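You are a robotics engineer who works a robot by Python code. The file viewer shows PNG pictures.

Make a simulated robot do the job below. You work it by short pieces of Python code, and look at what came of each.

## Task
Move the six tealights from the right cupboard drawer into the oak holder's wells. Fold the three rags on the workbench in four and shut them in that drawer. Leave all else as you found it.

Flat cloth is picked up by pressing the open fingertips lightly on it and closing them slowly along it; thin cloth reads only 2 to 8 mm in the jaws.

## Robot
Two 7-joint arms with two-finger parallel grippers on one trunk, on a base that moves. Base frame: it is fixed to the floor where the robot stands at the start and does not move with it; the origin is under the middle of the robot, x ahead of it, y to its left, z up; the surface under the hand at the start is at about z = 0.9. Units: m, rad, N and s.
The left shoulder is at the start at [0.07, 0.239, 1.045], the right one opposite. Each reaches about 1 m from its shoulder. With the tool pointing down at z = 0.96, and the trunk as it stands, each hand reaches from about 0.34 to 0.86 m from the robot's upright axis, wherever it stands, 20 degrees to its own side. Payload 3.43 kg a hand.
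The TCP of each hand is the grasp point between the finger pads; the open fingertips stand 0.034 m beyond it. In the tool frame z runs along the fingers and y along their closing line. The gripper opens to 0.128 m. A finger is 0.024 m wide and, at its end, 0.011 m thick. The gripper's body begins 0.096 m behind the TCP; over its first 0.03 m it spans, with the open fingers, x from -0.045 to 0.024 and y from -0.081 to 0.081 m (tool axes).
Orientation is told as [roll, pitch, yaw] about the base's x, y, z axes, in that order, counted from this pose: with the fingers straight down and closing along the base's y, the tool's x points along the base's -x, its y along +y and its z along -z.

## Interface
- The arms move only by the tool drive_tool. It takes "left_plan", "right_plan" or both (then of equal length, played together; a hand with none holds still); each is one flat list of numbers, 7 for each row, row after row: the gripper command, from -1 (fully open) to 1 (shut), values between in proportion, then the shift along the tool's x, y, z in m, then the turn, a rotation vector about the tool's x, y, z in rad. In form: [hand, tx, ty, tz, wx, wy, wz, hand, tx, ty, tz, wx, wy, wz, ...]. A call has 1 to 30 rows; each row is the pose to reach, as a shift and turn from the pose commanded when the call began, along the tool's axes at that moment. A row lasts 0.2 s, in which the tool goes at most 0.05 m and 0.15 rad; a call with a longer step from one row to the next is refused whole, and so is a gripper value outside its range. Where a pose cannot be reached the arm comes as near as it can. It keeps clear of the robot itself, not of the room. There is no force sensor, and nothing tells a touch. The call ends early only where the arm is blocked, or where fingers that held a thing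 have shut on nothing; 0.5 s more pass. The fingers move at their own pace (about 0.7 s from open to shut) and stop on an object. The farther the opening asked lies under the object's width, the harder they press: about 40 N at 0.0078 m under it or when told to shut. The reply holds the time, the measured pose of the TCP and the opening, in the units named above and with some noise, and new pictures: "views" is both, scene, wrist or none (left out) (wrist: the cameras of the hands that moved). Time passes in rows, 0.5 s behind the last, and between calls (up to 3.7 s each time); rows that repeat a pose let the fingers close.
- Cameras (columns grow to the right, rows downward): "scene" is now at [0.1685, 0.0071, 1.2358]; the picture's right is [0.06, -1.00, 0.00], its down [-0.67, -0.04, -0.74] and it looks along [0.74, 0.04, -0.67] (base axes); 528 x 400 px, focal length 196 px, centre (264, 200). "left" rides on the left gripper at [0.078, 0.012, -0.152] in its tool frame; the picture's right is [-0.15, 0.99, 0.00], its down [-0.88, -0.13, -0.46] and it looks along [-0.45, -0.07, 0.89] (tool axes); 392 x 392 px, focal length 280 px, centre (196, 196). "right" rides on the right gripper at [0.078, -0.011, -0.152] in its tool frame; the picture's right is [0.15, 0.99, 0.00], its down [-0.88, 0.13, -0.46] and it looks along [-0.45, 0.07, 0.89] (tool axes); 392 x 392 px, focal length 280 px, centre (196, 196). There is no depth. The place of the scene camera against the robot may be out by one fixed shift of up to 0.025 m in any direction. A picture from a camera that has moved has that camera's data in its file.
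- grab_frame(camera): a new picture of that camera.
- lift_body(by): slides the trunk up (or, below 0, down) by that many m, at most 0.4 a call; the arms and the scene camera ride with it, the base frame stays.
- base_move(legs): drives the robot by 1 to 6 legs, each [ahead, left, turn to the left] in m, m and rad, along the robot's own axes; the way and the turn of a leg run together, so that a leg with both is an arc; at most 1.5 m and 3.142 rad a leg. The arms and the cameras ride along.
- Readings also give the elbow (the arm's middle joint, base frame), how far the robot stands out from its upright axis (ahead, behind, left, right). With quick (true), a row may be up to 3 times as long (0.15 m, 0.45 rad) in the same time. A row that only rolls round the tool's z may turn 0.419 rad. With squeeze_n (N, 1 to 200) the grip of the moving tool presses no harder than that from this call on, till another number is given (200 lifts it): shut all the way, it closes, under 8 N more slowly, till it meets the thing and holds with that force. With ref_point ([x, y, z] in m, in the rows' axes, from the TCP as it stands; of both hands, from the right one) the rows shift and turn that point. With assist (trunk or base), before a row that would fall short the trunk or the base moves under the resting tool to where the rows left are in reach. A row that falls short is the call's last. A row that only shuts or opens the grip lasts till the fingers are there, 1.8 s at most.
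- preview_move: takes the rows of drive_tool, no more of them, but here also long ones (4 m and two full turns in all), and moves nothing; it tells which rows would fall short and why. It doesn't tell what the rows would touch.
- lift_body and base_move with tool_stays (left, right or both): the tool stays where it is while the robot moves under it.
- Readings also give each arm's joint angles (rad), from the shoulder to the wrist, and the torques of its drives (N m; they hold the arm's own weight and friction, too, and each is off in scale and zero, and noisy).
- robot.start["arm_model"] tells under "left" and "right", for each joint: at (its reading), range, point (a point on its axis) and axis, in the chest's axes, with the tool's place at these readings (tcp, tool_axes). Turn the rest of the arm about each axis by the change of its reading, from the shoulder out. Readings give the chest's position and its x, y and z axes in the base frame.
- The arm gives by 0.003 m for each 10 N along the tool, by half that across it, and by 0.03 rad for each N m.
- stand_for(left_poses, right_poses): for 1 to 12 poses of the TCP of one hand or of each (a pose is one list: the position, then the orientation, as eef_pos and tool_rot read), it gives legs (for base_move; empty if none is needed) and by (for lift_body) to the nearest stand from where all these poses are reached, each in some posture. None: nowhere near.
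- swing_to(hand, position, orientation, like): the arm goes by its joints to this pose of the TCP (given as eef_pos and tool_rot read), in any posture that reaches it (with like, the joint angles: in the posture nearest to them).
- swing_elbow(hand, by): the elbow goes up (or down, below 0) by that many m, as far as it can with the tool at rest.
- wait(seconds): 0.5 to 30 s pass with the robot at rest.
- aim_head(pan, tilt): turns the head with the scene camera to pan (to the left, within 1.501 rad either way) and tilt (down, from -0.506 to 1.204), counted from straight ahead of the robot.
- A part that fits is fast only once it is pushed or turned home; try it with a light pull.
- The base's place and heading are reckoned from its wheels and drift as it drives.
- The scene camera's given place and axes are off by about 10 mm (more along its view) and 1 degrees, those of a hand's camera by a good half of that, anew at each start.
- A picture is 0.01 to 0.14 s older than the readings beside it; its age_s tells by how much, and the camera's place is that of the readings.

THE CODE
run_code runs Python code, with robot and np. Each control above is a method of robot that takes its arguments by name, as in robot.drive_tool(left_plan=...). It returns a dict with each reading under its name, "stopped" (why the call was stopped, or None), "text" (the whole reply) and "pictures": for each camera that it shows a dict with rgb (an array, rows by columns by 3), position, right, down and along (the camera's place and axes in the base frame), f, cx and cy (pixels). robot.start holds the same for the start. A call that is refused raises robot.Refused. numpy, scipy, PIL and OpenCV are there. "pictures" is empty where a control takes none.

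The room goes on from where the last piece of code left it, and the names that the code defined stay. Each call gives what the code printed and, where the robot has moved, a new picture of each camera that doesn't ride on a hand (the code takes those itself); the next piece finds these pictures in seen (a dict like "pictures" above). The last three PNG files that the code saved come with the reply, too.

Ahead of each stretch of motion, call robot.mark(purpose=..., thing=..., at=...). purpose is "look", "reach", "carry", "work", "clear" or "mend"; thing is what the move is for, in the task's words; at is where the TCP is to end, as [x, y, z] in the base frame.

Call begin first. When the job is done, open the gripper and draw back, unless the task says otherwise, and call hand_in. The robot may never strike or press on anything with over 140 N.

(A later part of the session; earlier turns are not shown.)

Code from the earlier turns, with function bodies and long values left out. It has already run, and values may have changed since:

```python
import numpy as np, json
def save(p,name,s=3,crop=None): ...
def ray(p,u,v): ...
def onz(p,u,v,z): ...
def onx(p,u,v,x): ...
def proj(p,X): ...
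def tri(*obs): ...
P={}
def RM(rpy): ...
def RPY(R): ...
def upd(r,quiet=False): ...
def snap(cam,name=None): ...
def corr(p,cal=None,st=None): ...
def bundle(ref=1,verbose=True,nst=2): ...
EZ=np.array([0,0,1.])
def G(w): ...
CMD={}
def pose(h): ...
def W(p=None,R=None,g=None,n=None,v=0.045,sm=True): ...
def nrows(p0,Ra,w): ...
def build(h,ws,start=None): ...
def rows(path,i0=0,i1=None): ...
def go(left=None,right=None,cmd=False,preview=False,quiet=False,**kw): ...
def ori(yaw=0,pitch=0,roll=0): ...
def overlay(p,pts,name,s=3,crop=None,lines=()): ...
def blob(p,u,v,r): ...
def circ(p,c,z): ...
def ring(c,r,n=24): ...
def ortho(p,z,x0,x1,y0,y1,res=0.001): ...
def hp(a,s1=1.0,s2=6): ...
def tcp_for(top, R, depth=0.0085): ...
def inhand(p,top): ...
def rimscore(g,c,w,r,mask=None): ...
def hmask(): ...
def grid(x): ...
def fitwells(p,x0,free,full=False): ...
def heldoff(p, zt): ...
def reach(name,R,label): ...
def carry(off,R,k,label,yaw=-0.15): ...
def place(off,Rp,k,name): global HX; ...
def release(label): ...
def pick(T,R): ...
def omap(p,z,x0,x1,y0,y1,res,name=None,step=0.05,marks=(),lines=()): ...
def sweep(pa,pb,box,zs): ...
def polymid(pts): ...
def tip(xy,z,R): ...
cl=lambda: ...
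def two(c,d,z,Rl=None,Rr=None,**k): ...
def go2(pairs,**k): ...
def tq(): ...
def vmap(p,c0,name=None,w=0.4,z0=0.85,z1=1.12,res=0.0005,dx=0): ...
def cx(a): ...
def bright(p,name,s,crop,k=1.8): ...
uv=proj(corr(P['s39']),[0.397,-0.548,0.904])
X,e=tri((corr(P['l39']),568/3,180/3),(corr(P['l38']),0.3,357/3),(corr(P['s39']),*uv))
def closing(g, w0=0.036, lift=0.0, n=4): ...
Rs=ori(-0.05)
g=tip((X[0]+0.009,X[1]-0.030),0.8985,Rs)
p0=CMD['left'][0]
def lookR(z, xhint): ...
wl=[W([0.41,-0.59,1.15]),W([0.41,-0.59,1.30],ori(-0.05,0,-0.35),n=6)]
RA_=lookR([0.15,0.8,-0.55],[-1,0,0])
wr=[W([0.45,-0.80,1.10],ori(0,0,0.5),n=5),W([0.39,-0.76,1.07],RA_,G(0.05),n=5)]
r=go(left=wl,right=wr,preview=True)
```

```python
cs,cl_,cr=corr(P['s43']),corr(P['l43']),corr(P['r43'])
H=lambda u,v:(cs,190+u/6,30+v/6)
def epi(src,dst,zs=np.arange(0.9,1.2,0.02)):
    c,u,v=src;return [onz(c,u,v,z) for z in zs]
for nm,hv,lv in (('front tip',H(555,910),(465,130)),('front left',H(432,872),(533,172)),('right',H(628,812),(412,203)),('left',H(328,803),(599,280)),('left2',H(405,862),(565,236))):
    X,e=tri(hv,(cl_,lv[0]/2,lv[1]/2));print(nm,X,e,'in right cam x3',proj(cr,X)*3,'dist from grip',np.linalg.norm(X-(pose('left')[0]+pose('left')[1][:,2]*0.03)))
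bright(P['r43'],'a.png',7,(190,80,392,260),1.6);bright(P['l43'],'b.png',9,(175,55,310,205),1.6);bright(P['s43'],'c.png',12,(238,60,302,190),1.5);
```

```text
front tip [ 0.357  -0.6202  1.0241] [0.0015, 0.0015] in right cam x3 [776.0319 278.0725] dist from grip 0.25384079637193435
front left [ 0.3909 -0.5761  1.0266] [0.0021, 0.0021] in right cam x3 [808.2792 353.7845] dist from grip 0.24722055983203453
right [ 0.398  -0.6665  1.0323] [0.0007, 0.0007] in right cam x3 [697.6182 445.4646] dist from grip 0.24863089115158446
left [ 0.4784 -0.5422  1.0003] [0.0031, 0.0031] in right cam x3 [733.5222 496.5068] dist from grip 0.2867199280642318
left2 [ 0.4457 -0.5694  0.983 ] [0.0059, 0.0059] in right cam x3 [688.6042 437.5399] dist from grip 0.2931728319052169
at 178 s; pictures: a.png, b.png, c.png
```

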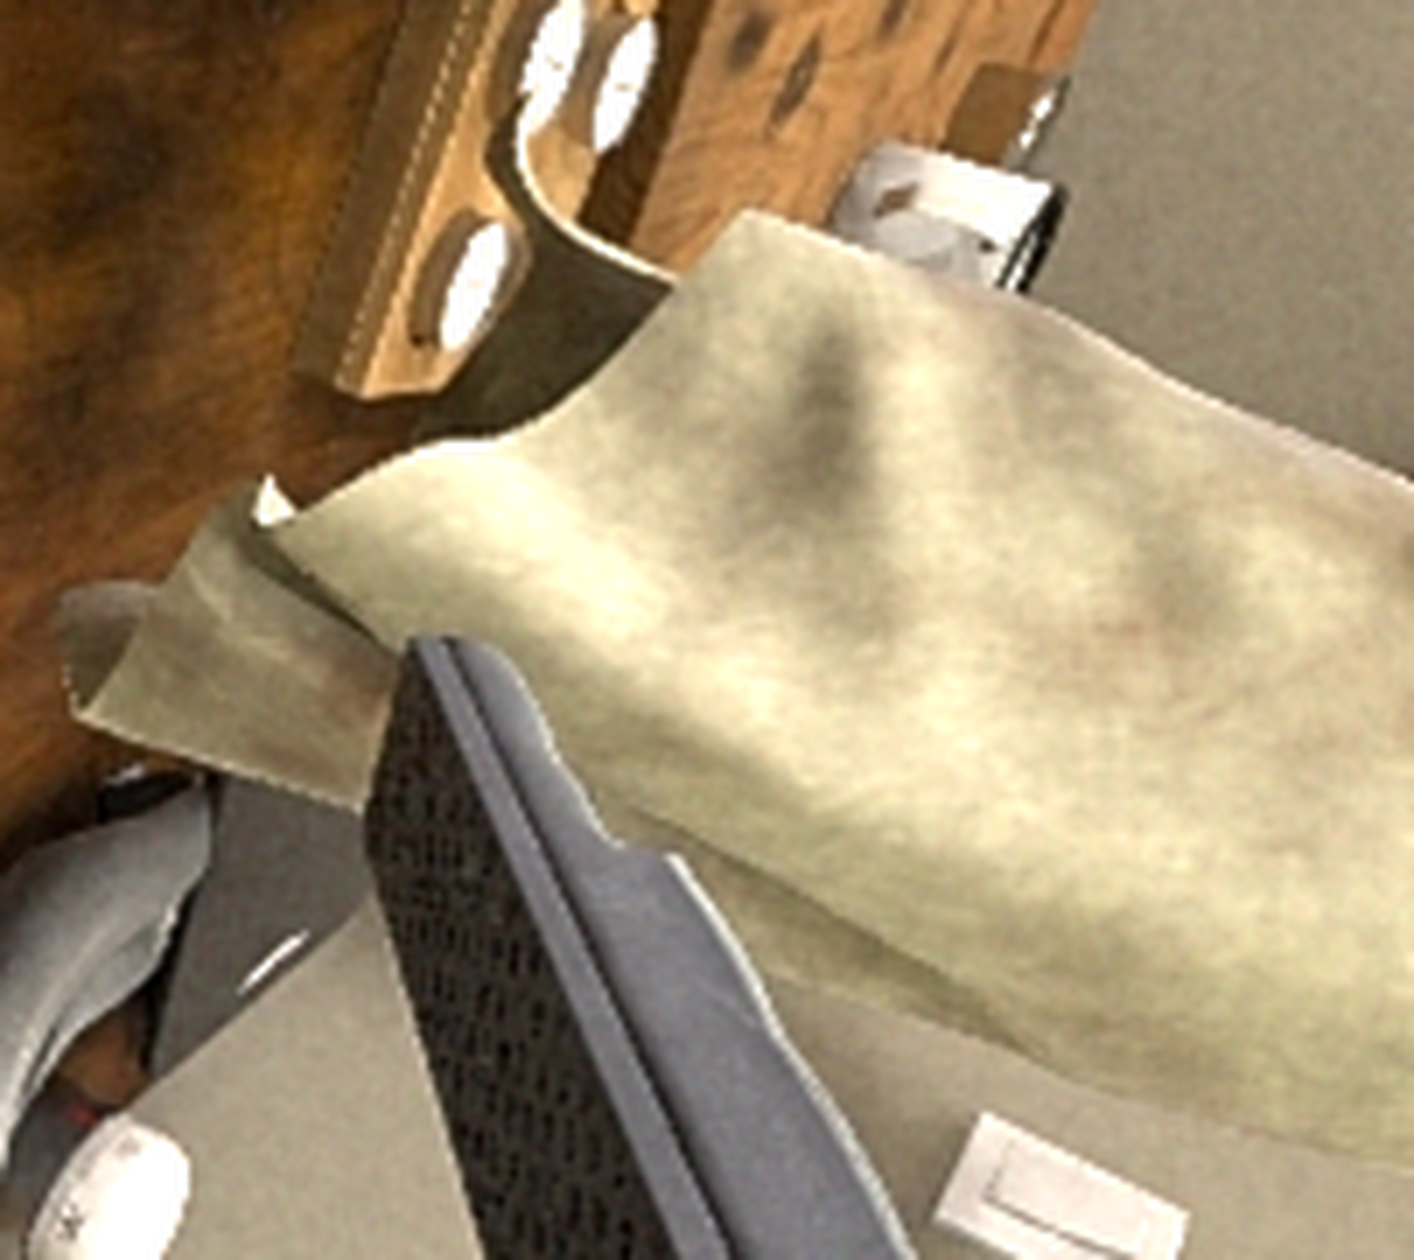

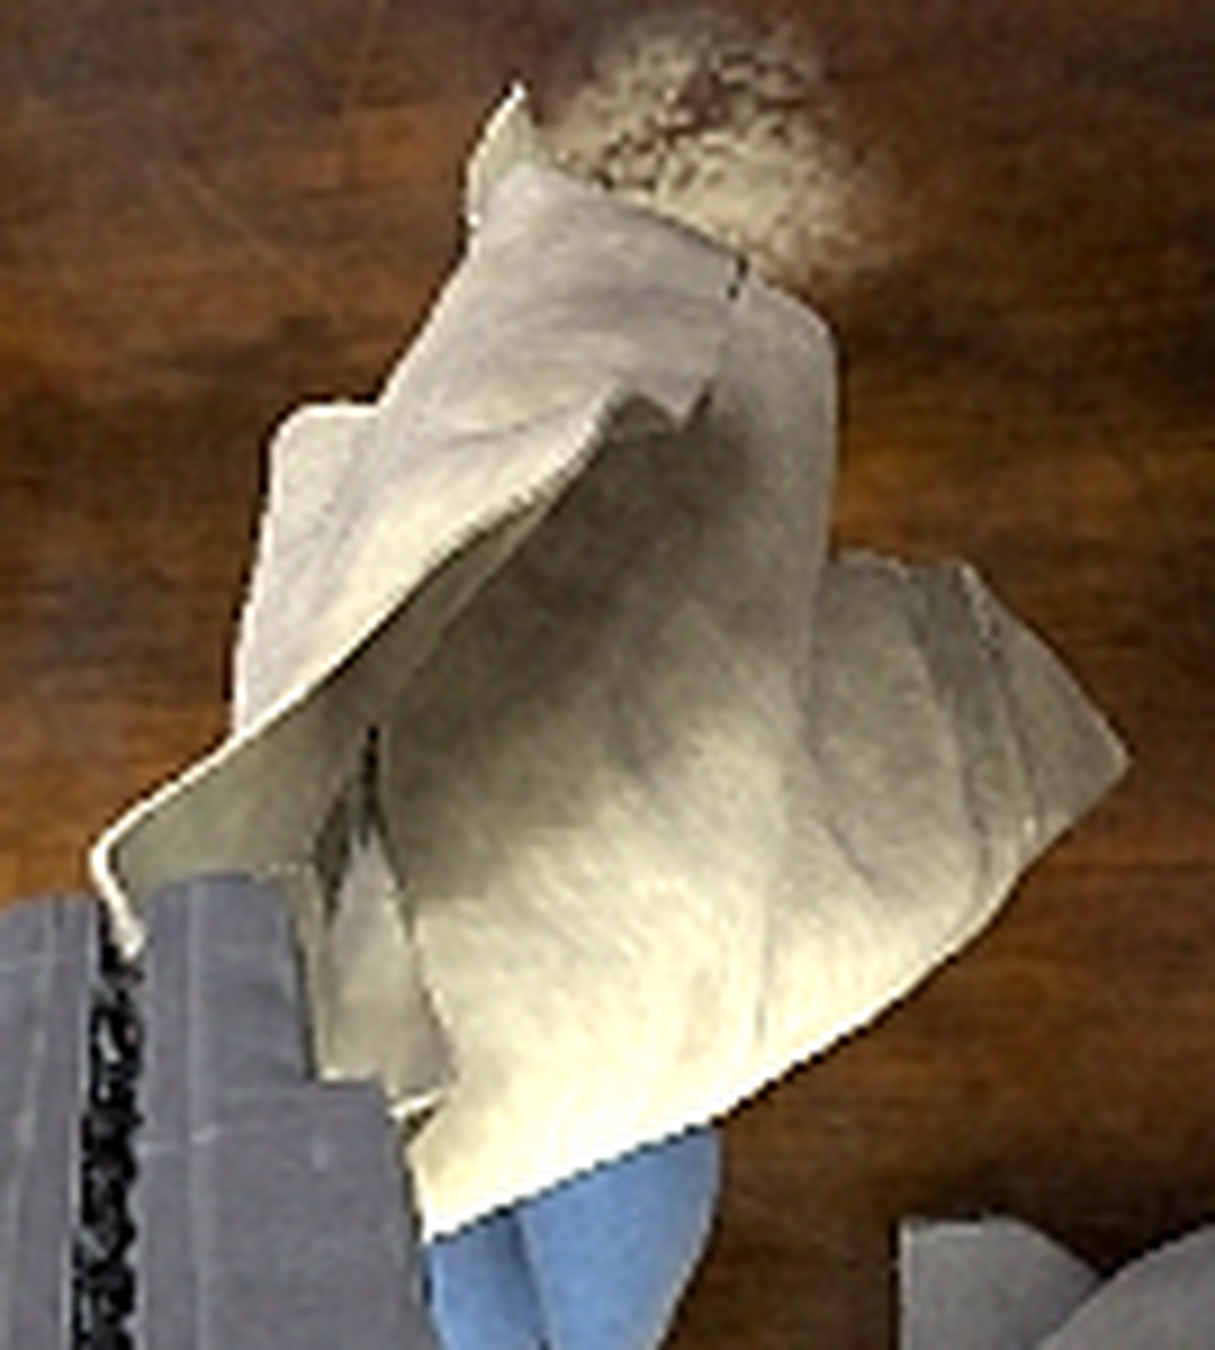

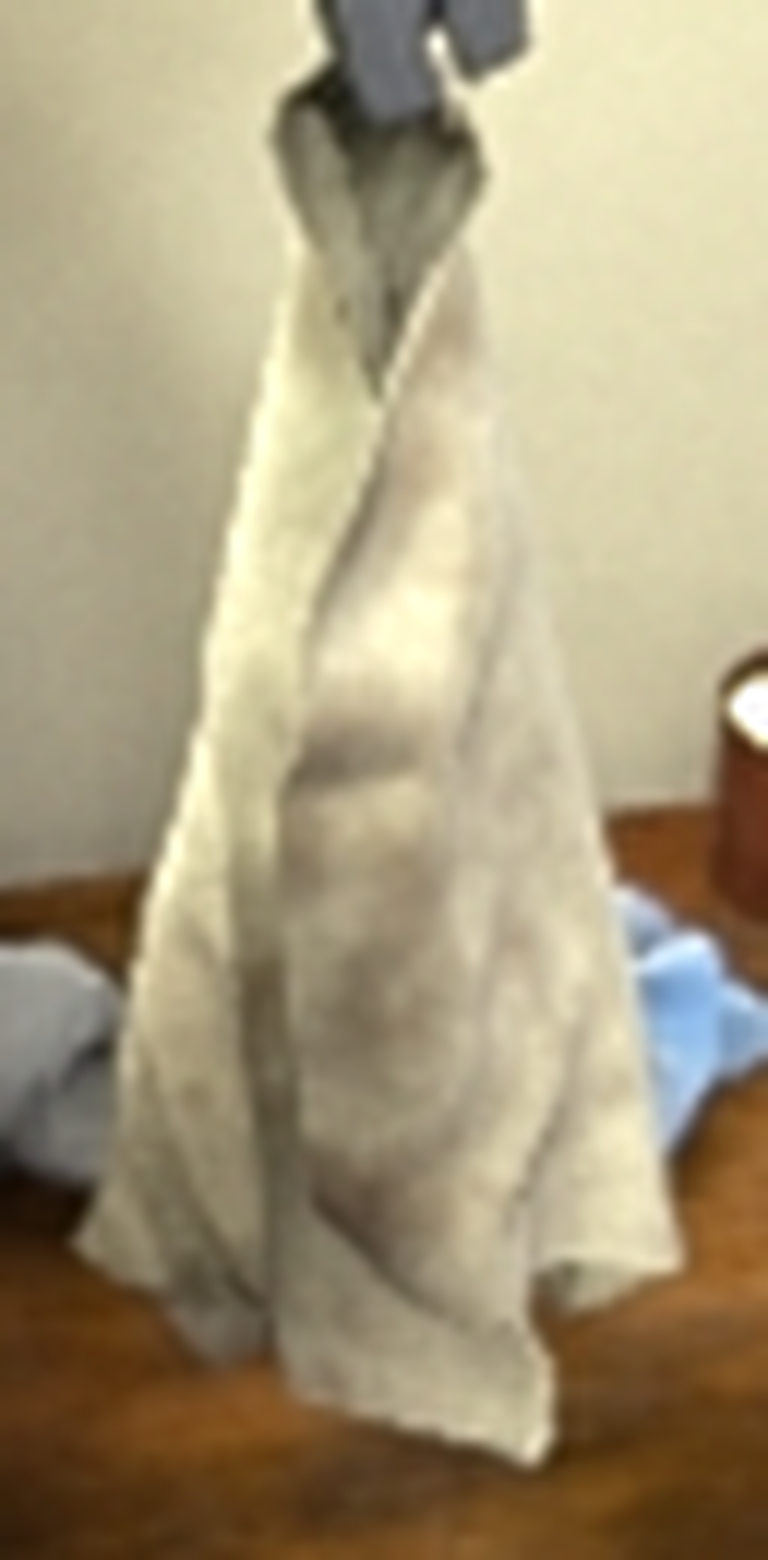

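```python
C2,e=tri(H(555,910),(cl_,175+520/9,55+85/9),(cr,190+528/7,80+100/7));print(C2,e)
Rg=lookR([0.25,0.8,-0.5],[-1,0,0])
gc=C2-Rg[:,0]*0.007+Rg[:,1]*0.005-Rg[:,2]*0.014
ws=[W(gc-Rg[:,2]*0.045,Rg,G(0.032),v=0.03)]
r=go(right=ws+[W(gc)],preview=True)
if 'every row' in r['text']:
    robot.mark(purpose='mend',thing='cream rag (second corner)',at=[float(a) for a in gc])
    go(right=ws)
    overlay(snap('right','r44'),[C2],'a.png',3);overlay(snap('left','l44'),[C2],'b.png',4,(130,20,330,220));overlay(snap('scene','s44'),[C2],'c.png',8,(230,120,350,220))
```

```text
[ 0.3557 -0.6186  1.0289] [0.0026, 0.0014, 0.0019]
rows 5 every row is in reach
t 181.4 stopped None | base [-0.1139, -0.4305, -0.054] chest z 1.219
  left [0.4085, -0.5911, 1.3003] [-0.346, 0.002, -0.051] gap 0.0019 q [1.89, 0.091, -1.157, 1.449, 1.888, -1.682, 1.506] elb [0.371, -0.211, 1.367]
  right [0.3472, -0.6666, 1.0644] [1.031, -0.136, -0.22] gap 0.0317 q [1.688, 1.347, -1.808, 2.276, -0.962, 0.564, -2.534] elb [0.043, -1.093, 1.226]
at 182 s; pictures: scene, a.png, b.png, c.png
```

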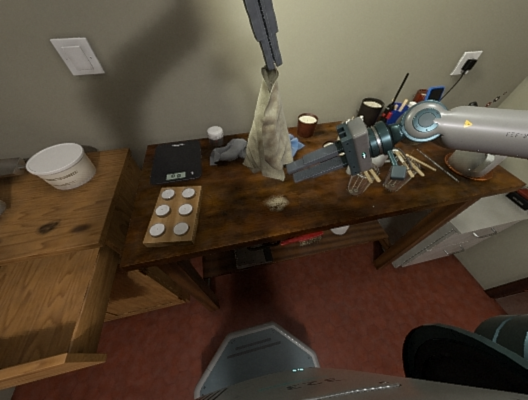

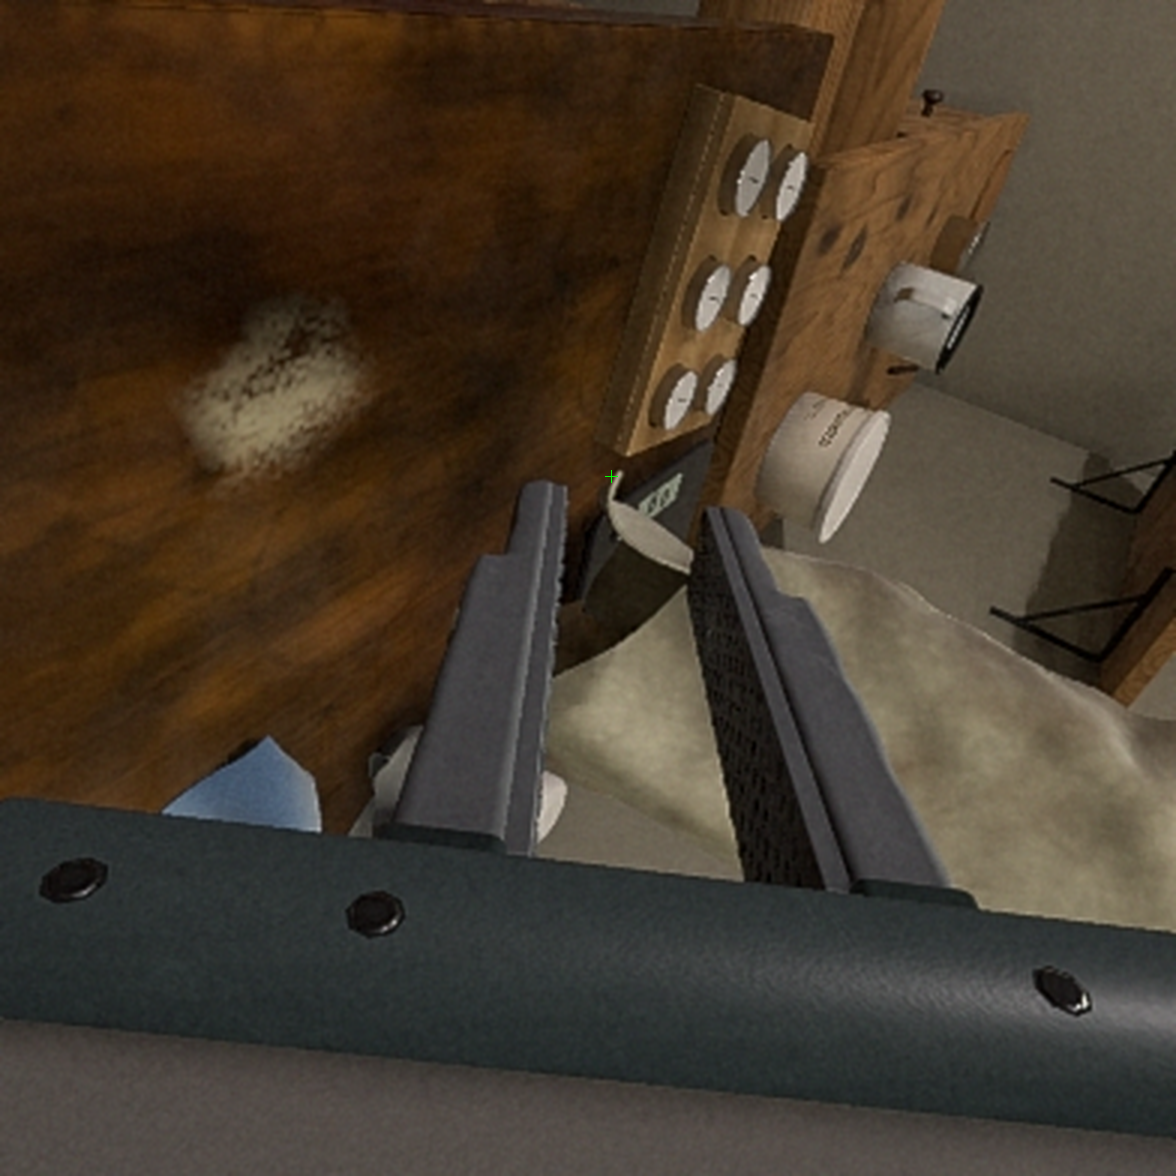

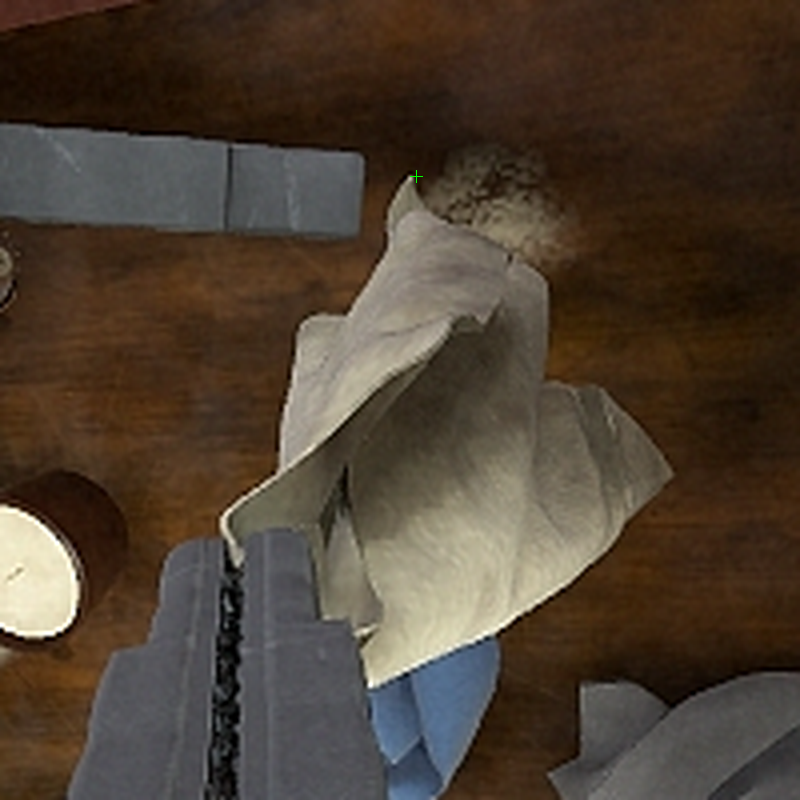

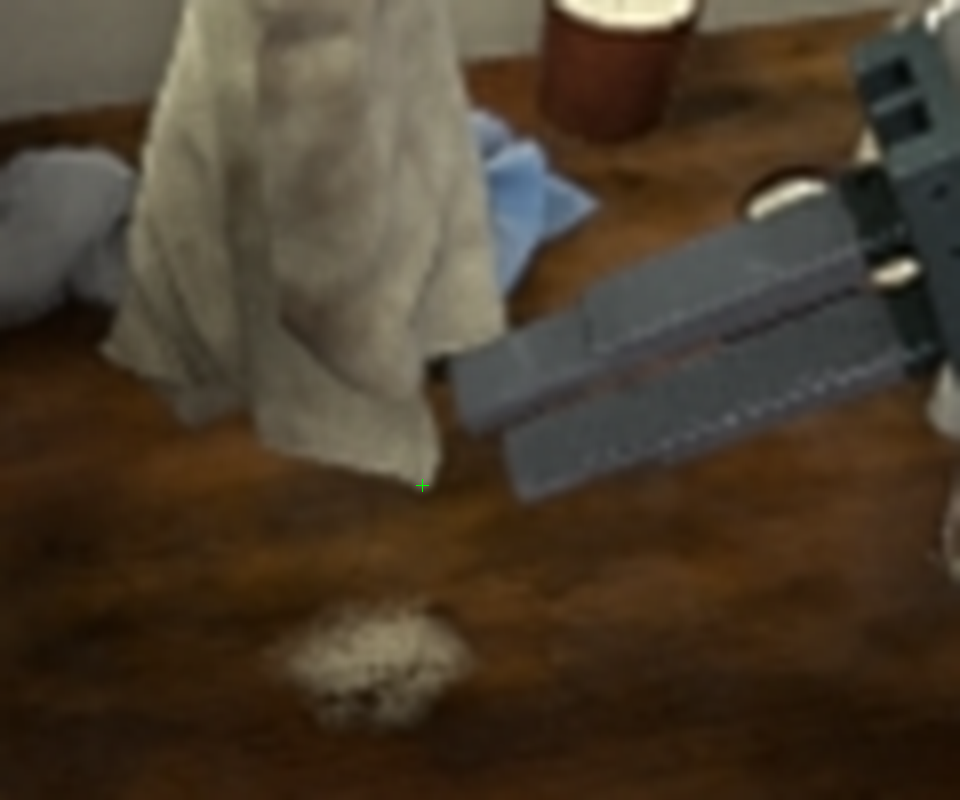

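```python
g3=gc+Rg[:,1]*0.003+Rg[:,0]*0.001
go(right=[W(g3,Rg,G(0.036),v=0.016,sm=False)],quiet=True)
overlay(snap('right','r45'),[C2],'a.png',6,(140,110,280,250));overlay(snap('left','l45'),[C2],'b.png',4,(130,20,330,220));overlay(snap('scene','s45'),[C2],'c.png',8,(230,120,350,220))
```

```text
at 184 s; pictures: scene, a.png, b.png, c.png
```

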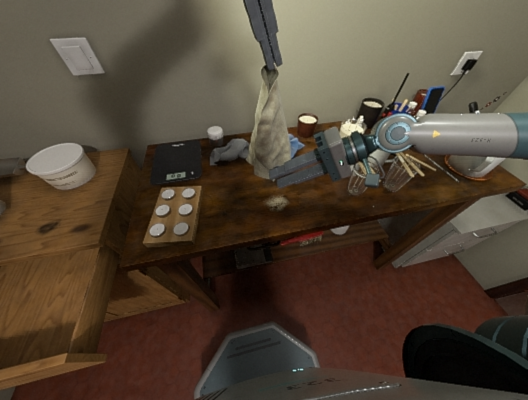

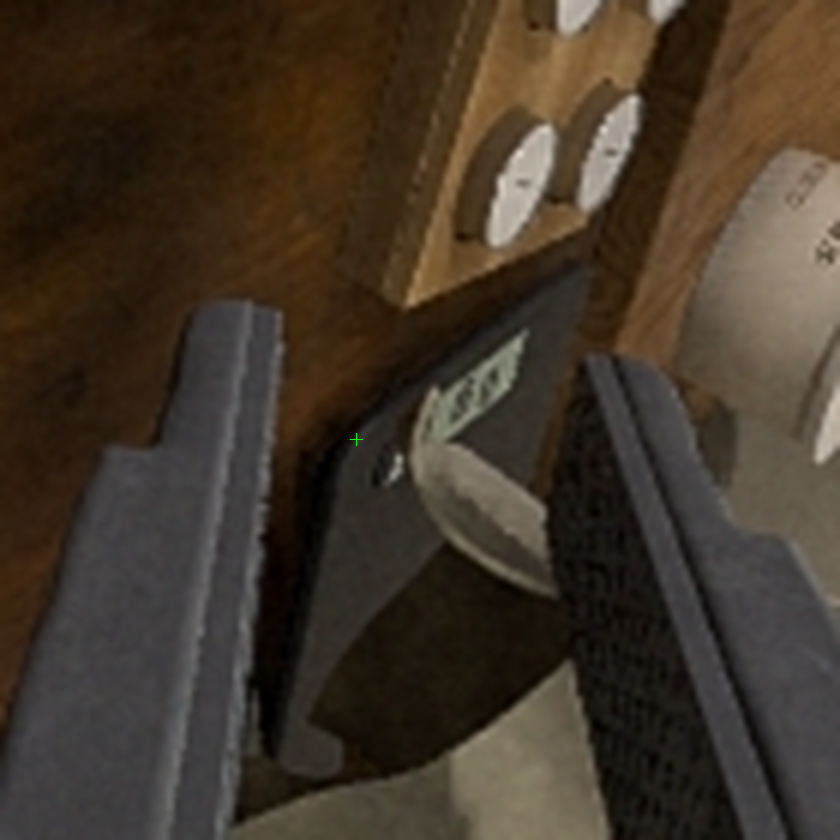

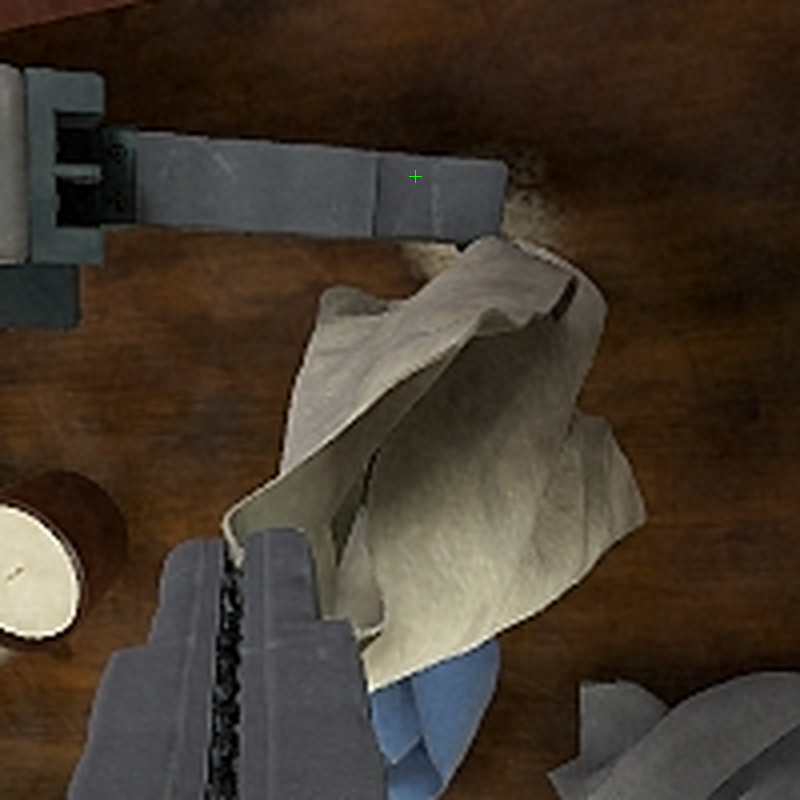

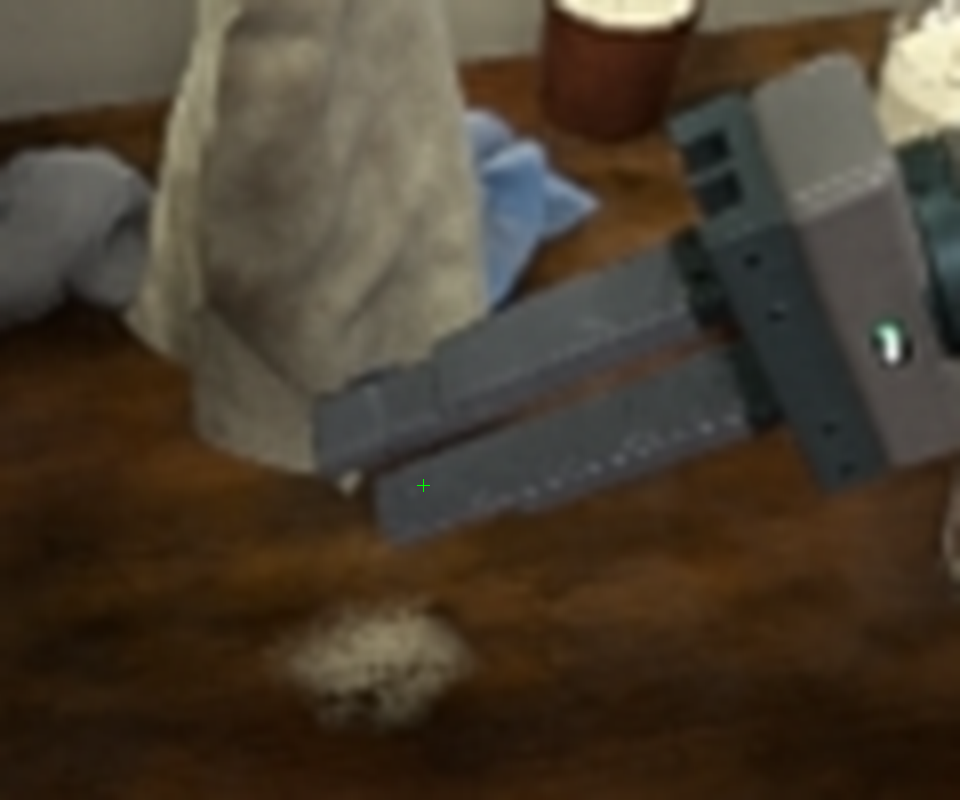

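```python
X,e=tri((corr(P['r45']),140+437/6,110+390/6),(corr(P['s45']),230+350/8,120+488/8));pr,Rr=pose('right');print(X,e,Rr.T@(X-pr))
bright(P['s45'],'a.png',24,(255,160,295,195),1.6);bright(P['r45'],'b.png',12,(180,160,260,250),2.2);
```

```text
[ 0.3625 -0.5966  1.027 ] [0.0, 0.0] [0.0047 0.0021 0.0344]
at 184 s; pictures: a.png, b.png
```

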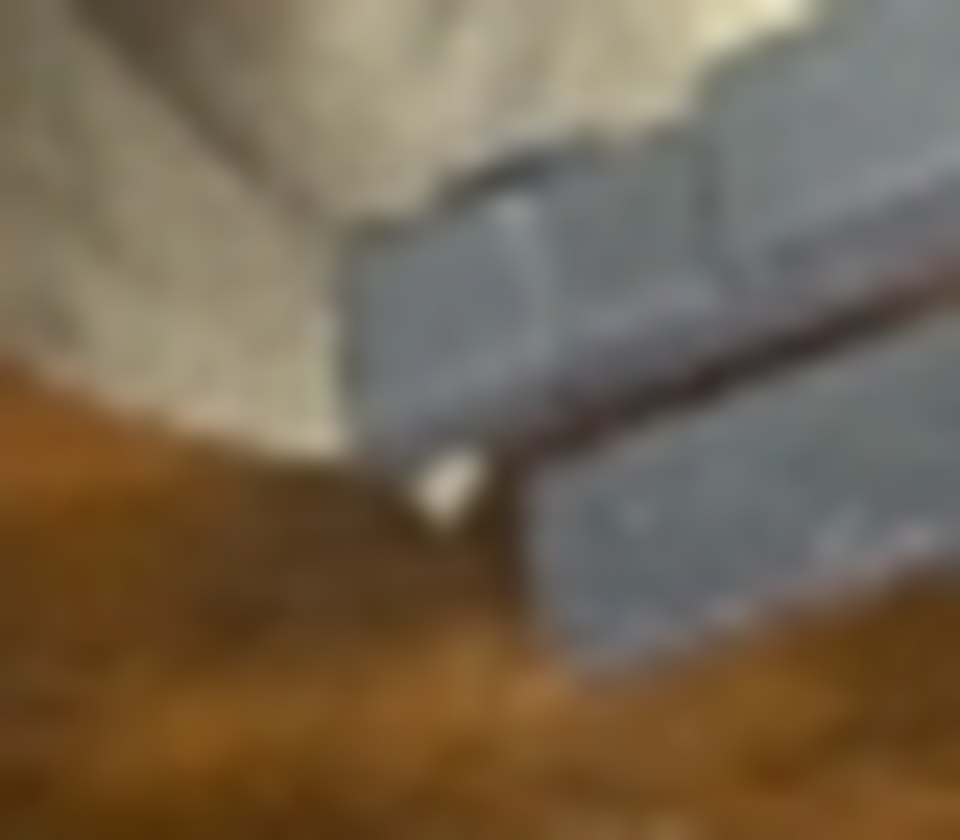

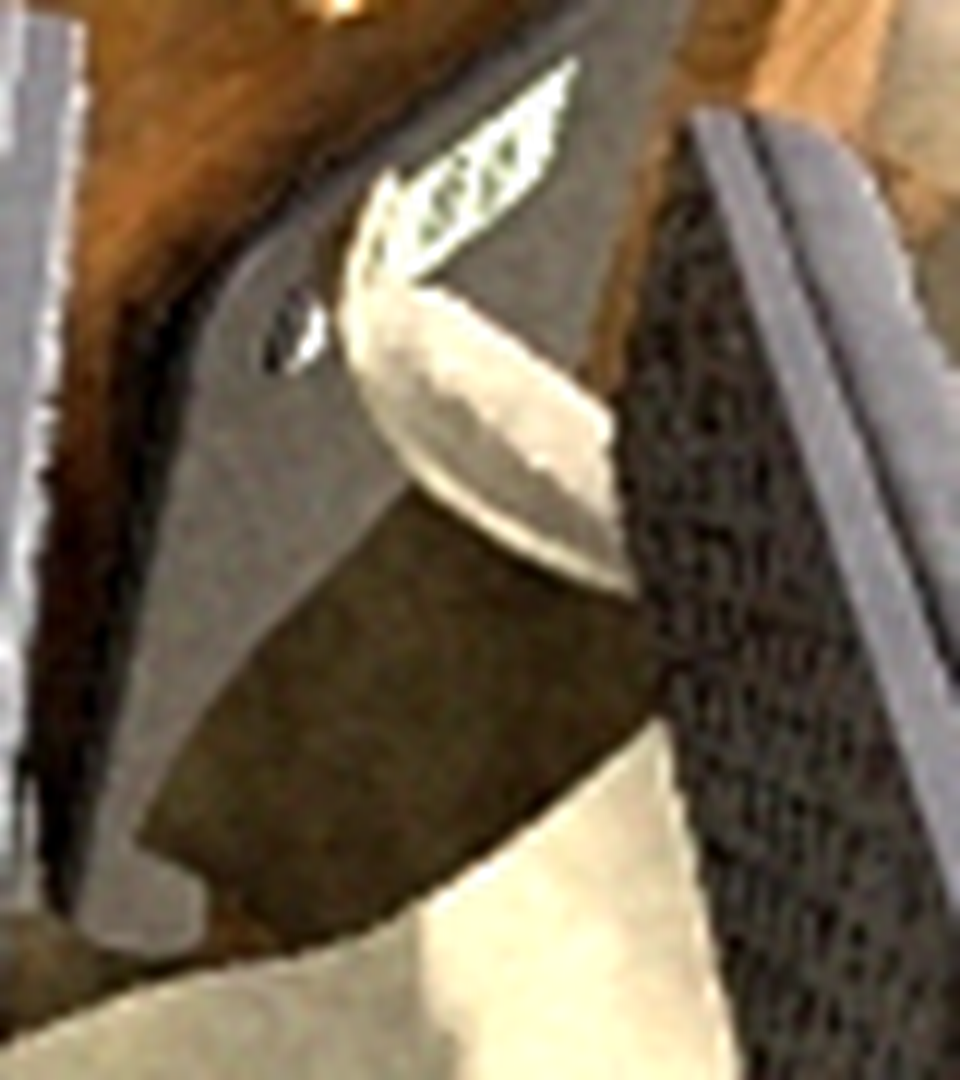

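```python
g4=C2-Rg[:,0]*0.005-Rg[:,1]*0.002-Rg[:,2]*0.016
go(right=[W(g4-Rg[:,2]*0.028,Rg,G(0.02),n=3)],quiet=True)
overlay(snap('right','r46'),[C2],'a.png',6,(140,110,280,250));overlay(snap('left','l46'),[C2],'b.png',4,(130,20,330,220));overlay(snap('scene','s46'),[C2],'c.png',8,(230,120,350,220))
```

```text
at 186 s; pictures: scene, a.png, b.png, c.png
```

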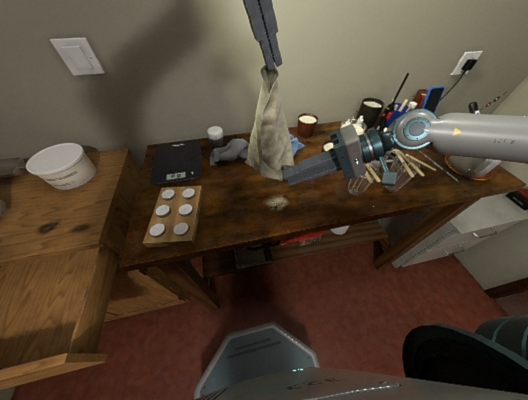

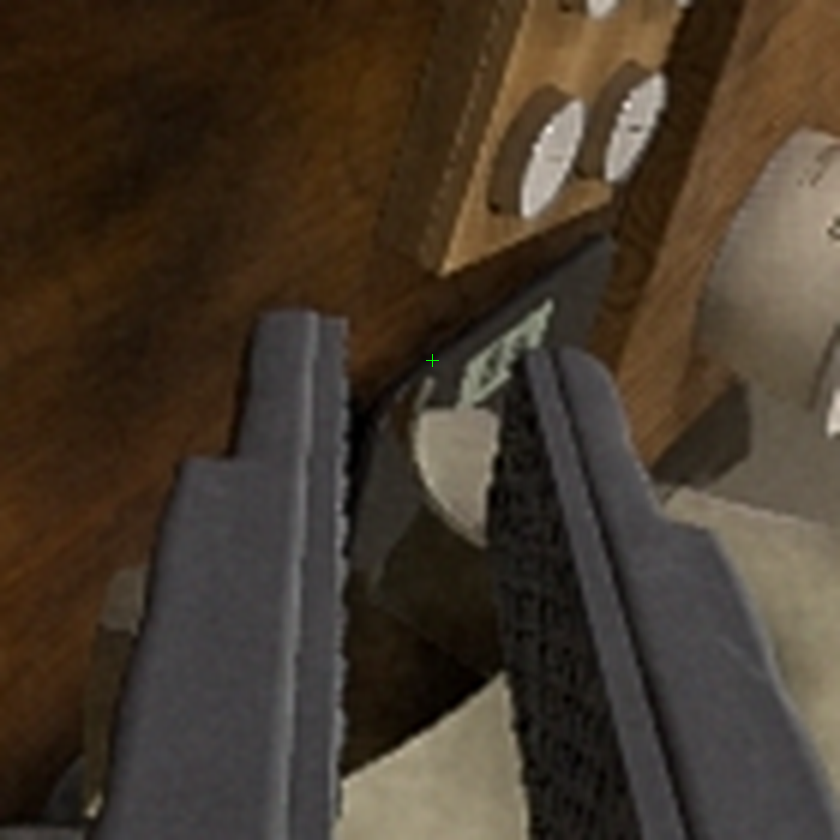

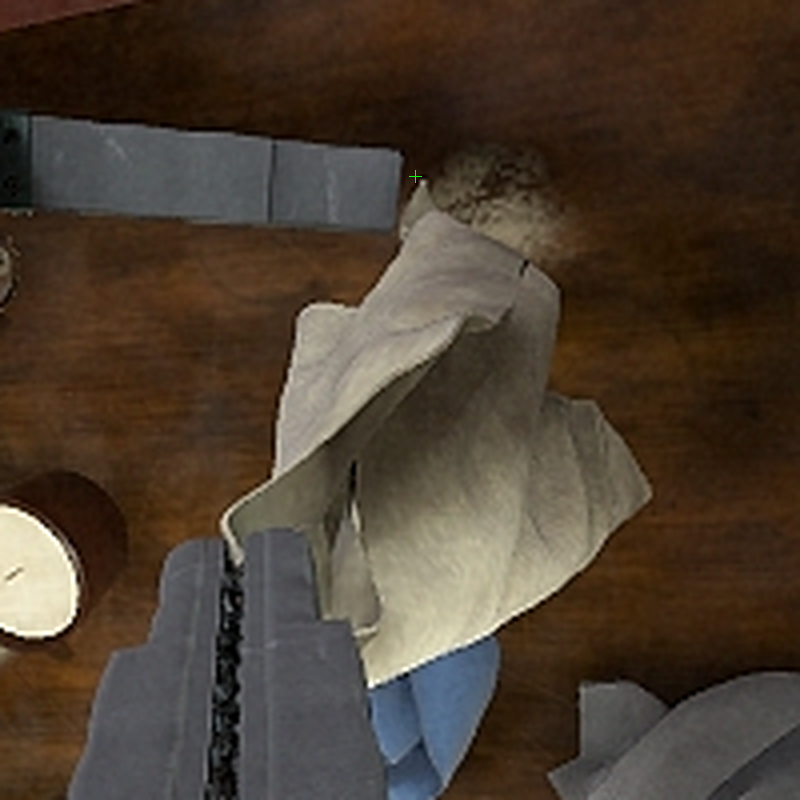

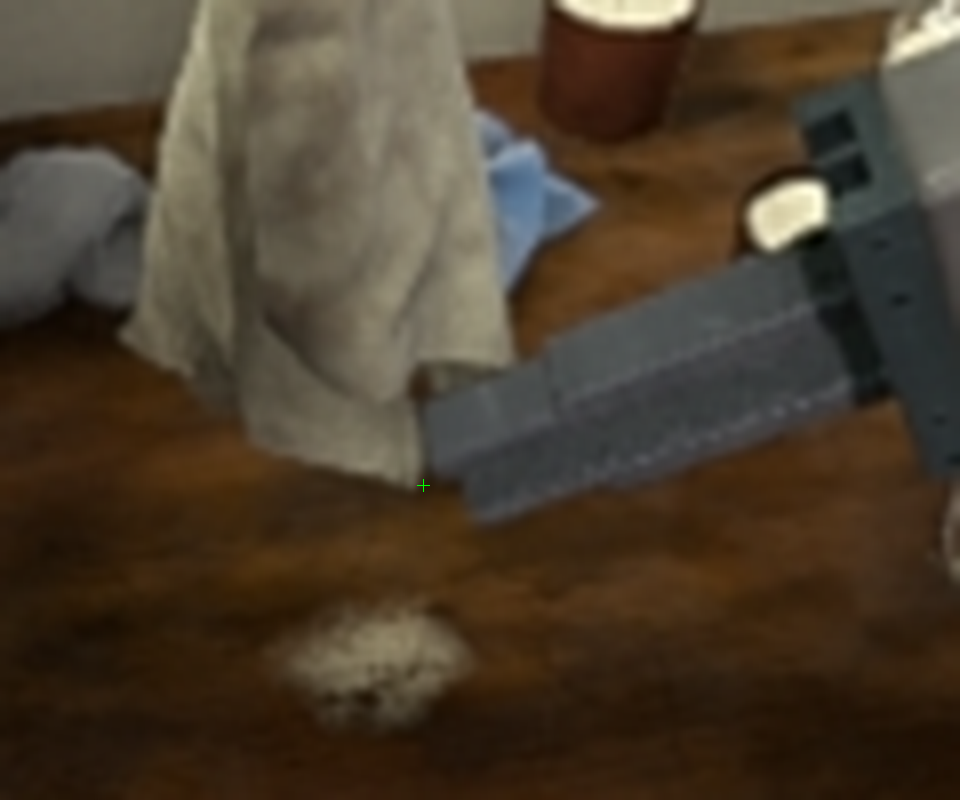

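```python
g5=g4+Rg[:,2]*0.006+Rg[:,1]*0.003-Rg[:,0]*0.001
go(right=[W(g5,Rg,G(0.02),n=3,sm=False)],quiet=True)
overlay(snap('right','r47'),[C2],'a.png',6,(140,110,280,250));overlay(snap('left','l47'),[C2],'b.png',4,(130,20,330,220));overlay(snap('scene','s47'),[C2],'c.png',8,(230,120,350,220))
```

```text
at 188 s; pictures: scene, a.png, b.png, c.png
```

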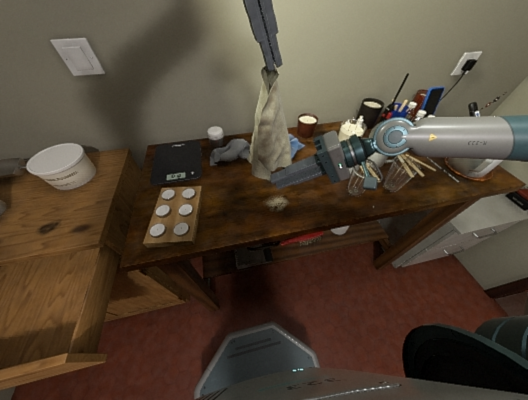

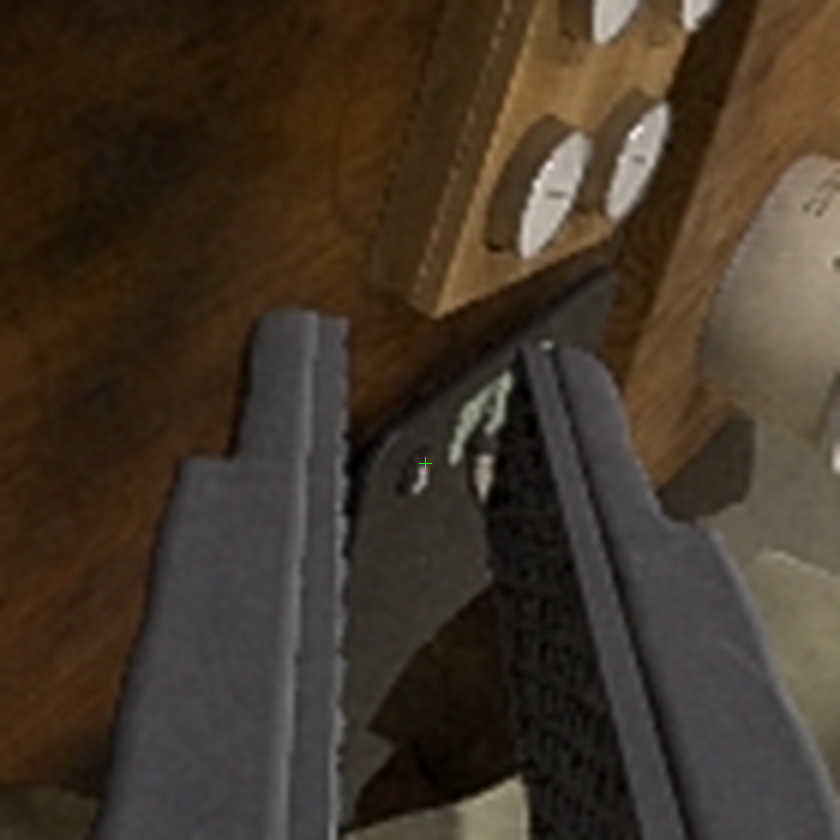

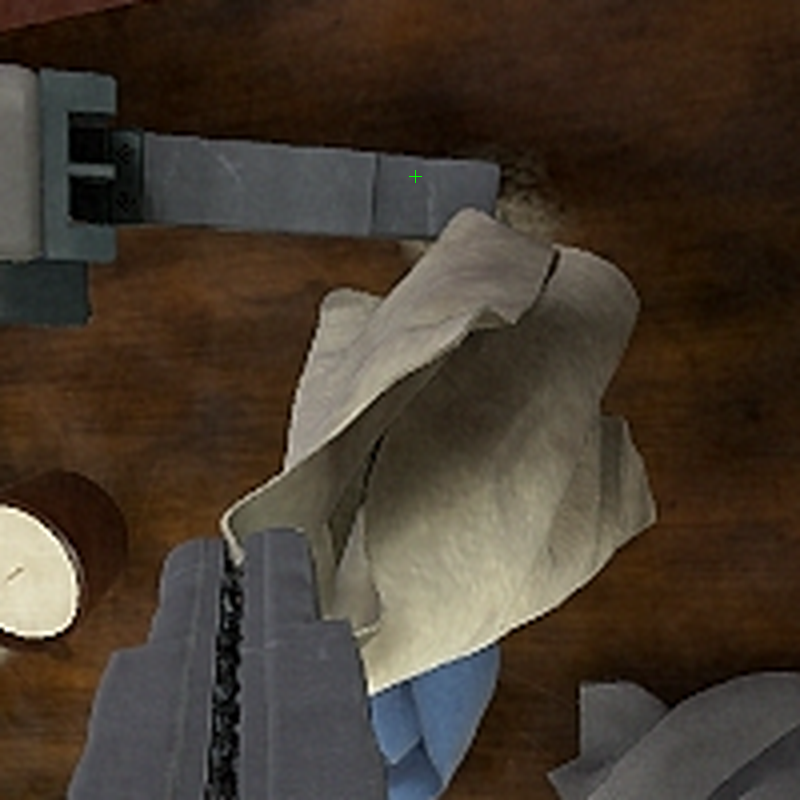

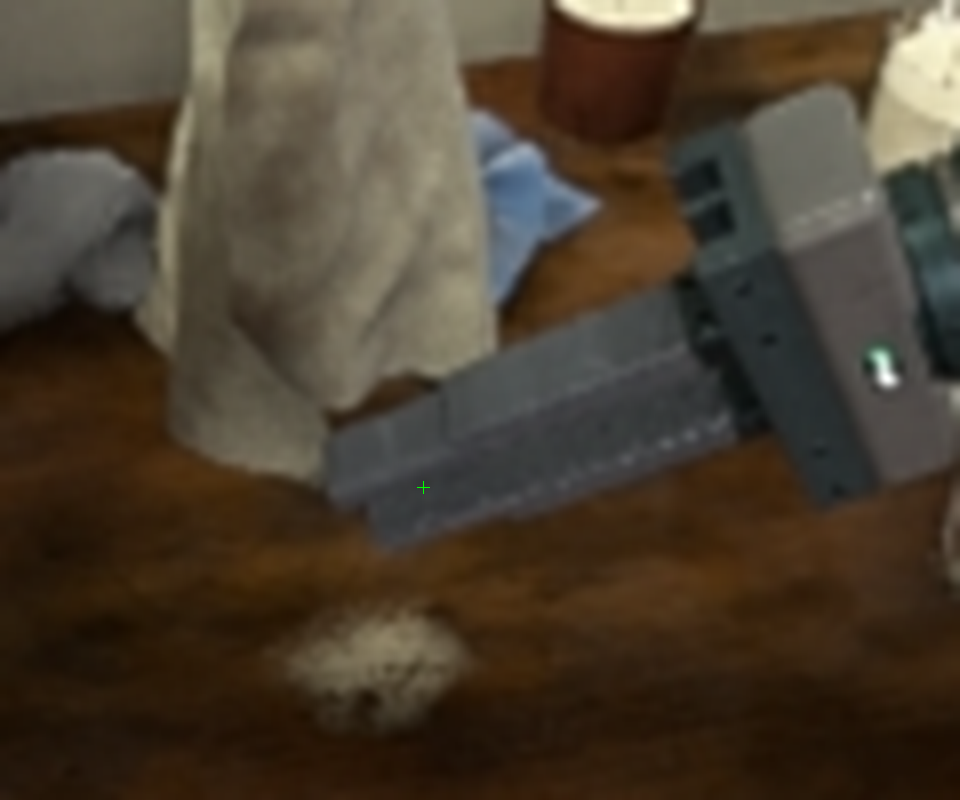

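```python
Rg2=lookR([0.57,0.78,-0.26],[0,0,1])
cen=C2+np.array([0.6,0.8,0])*0.012+np.array([0.004,-0.003,0.005])   # middle of the bit to be held
g6=cen-Rg2[:,2]*0.017
pr,Rr=pose('right')
ws=[W(pr-Rr[:,2]*0.05+[-0.01,0,0],n=2),W(g6-Rg2[:,2]*0.06,Rg2,G(0.055))]
r=go(right=ws+[W(g6)],preview=True)
if 'every row' in r['text']:
    robot.mark(purpose='mend',thing='cream rag (second corner)',at=[float(a) for a in g6])
    go(right=ws)
    overlay(snap('right','r48'),[C2],'a.png',3);overlay(snap('left','l48'),[C2],'b.png',4,(130,0,330,200));overlay(snap('scene','s48'),[C2],'c.png',8,(230,120,350,220))
```

```text
rows 18 every row is in reach
t 193.2 stopped None | base [-0.1139, -0.4306, -0.054] chest z 1.2201
  left [0.4089, -0.5911, 1.2998] [-0.346, 0.002, -0.051] gap 0.0019 q [1.888, 0.093, -1.157, 1.45, 1.887, -1.681, 1.506] elb [0.371, -0.211, 1.367]
  right [0.3227, -0.6716, 1.0546] [-0.009, 1.302, -2.213] gap 0.0557 q [1.953, 1.48, -2.374, 2.492, -0.515, -0.049, -1.367] elb [-0.018, -1.103, 1.222]
at 194 s; pictures: scene, a.png, b.png, c.png
```

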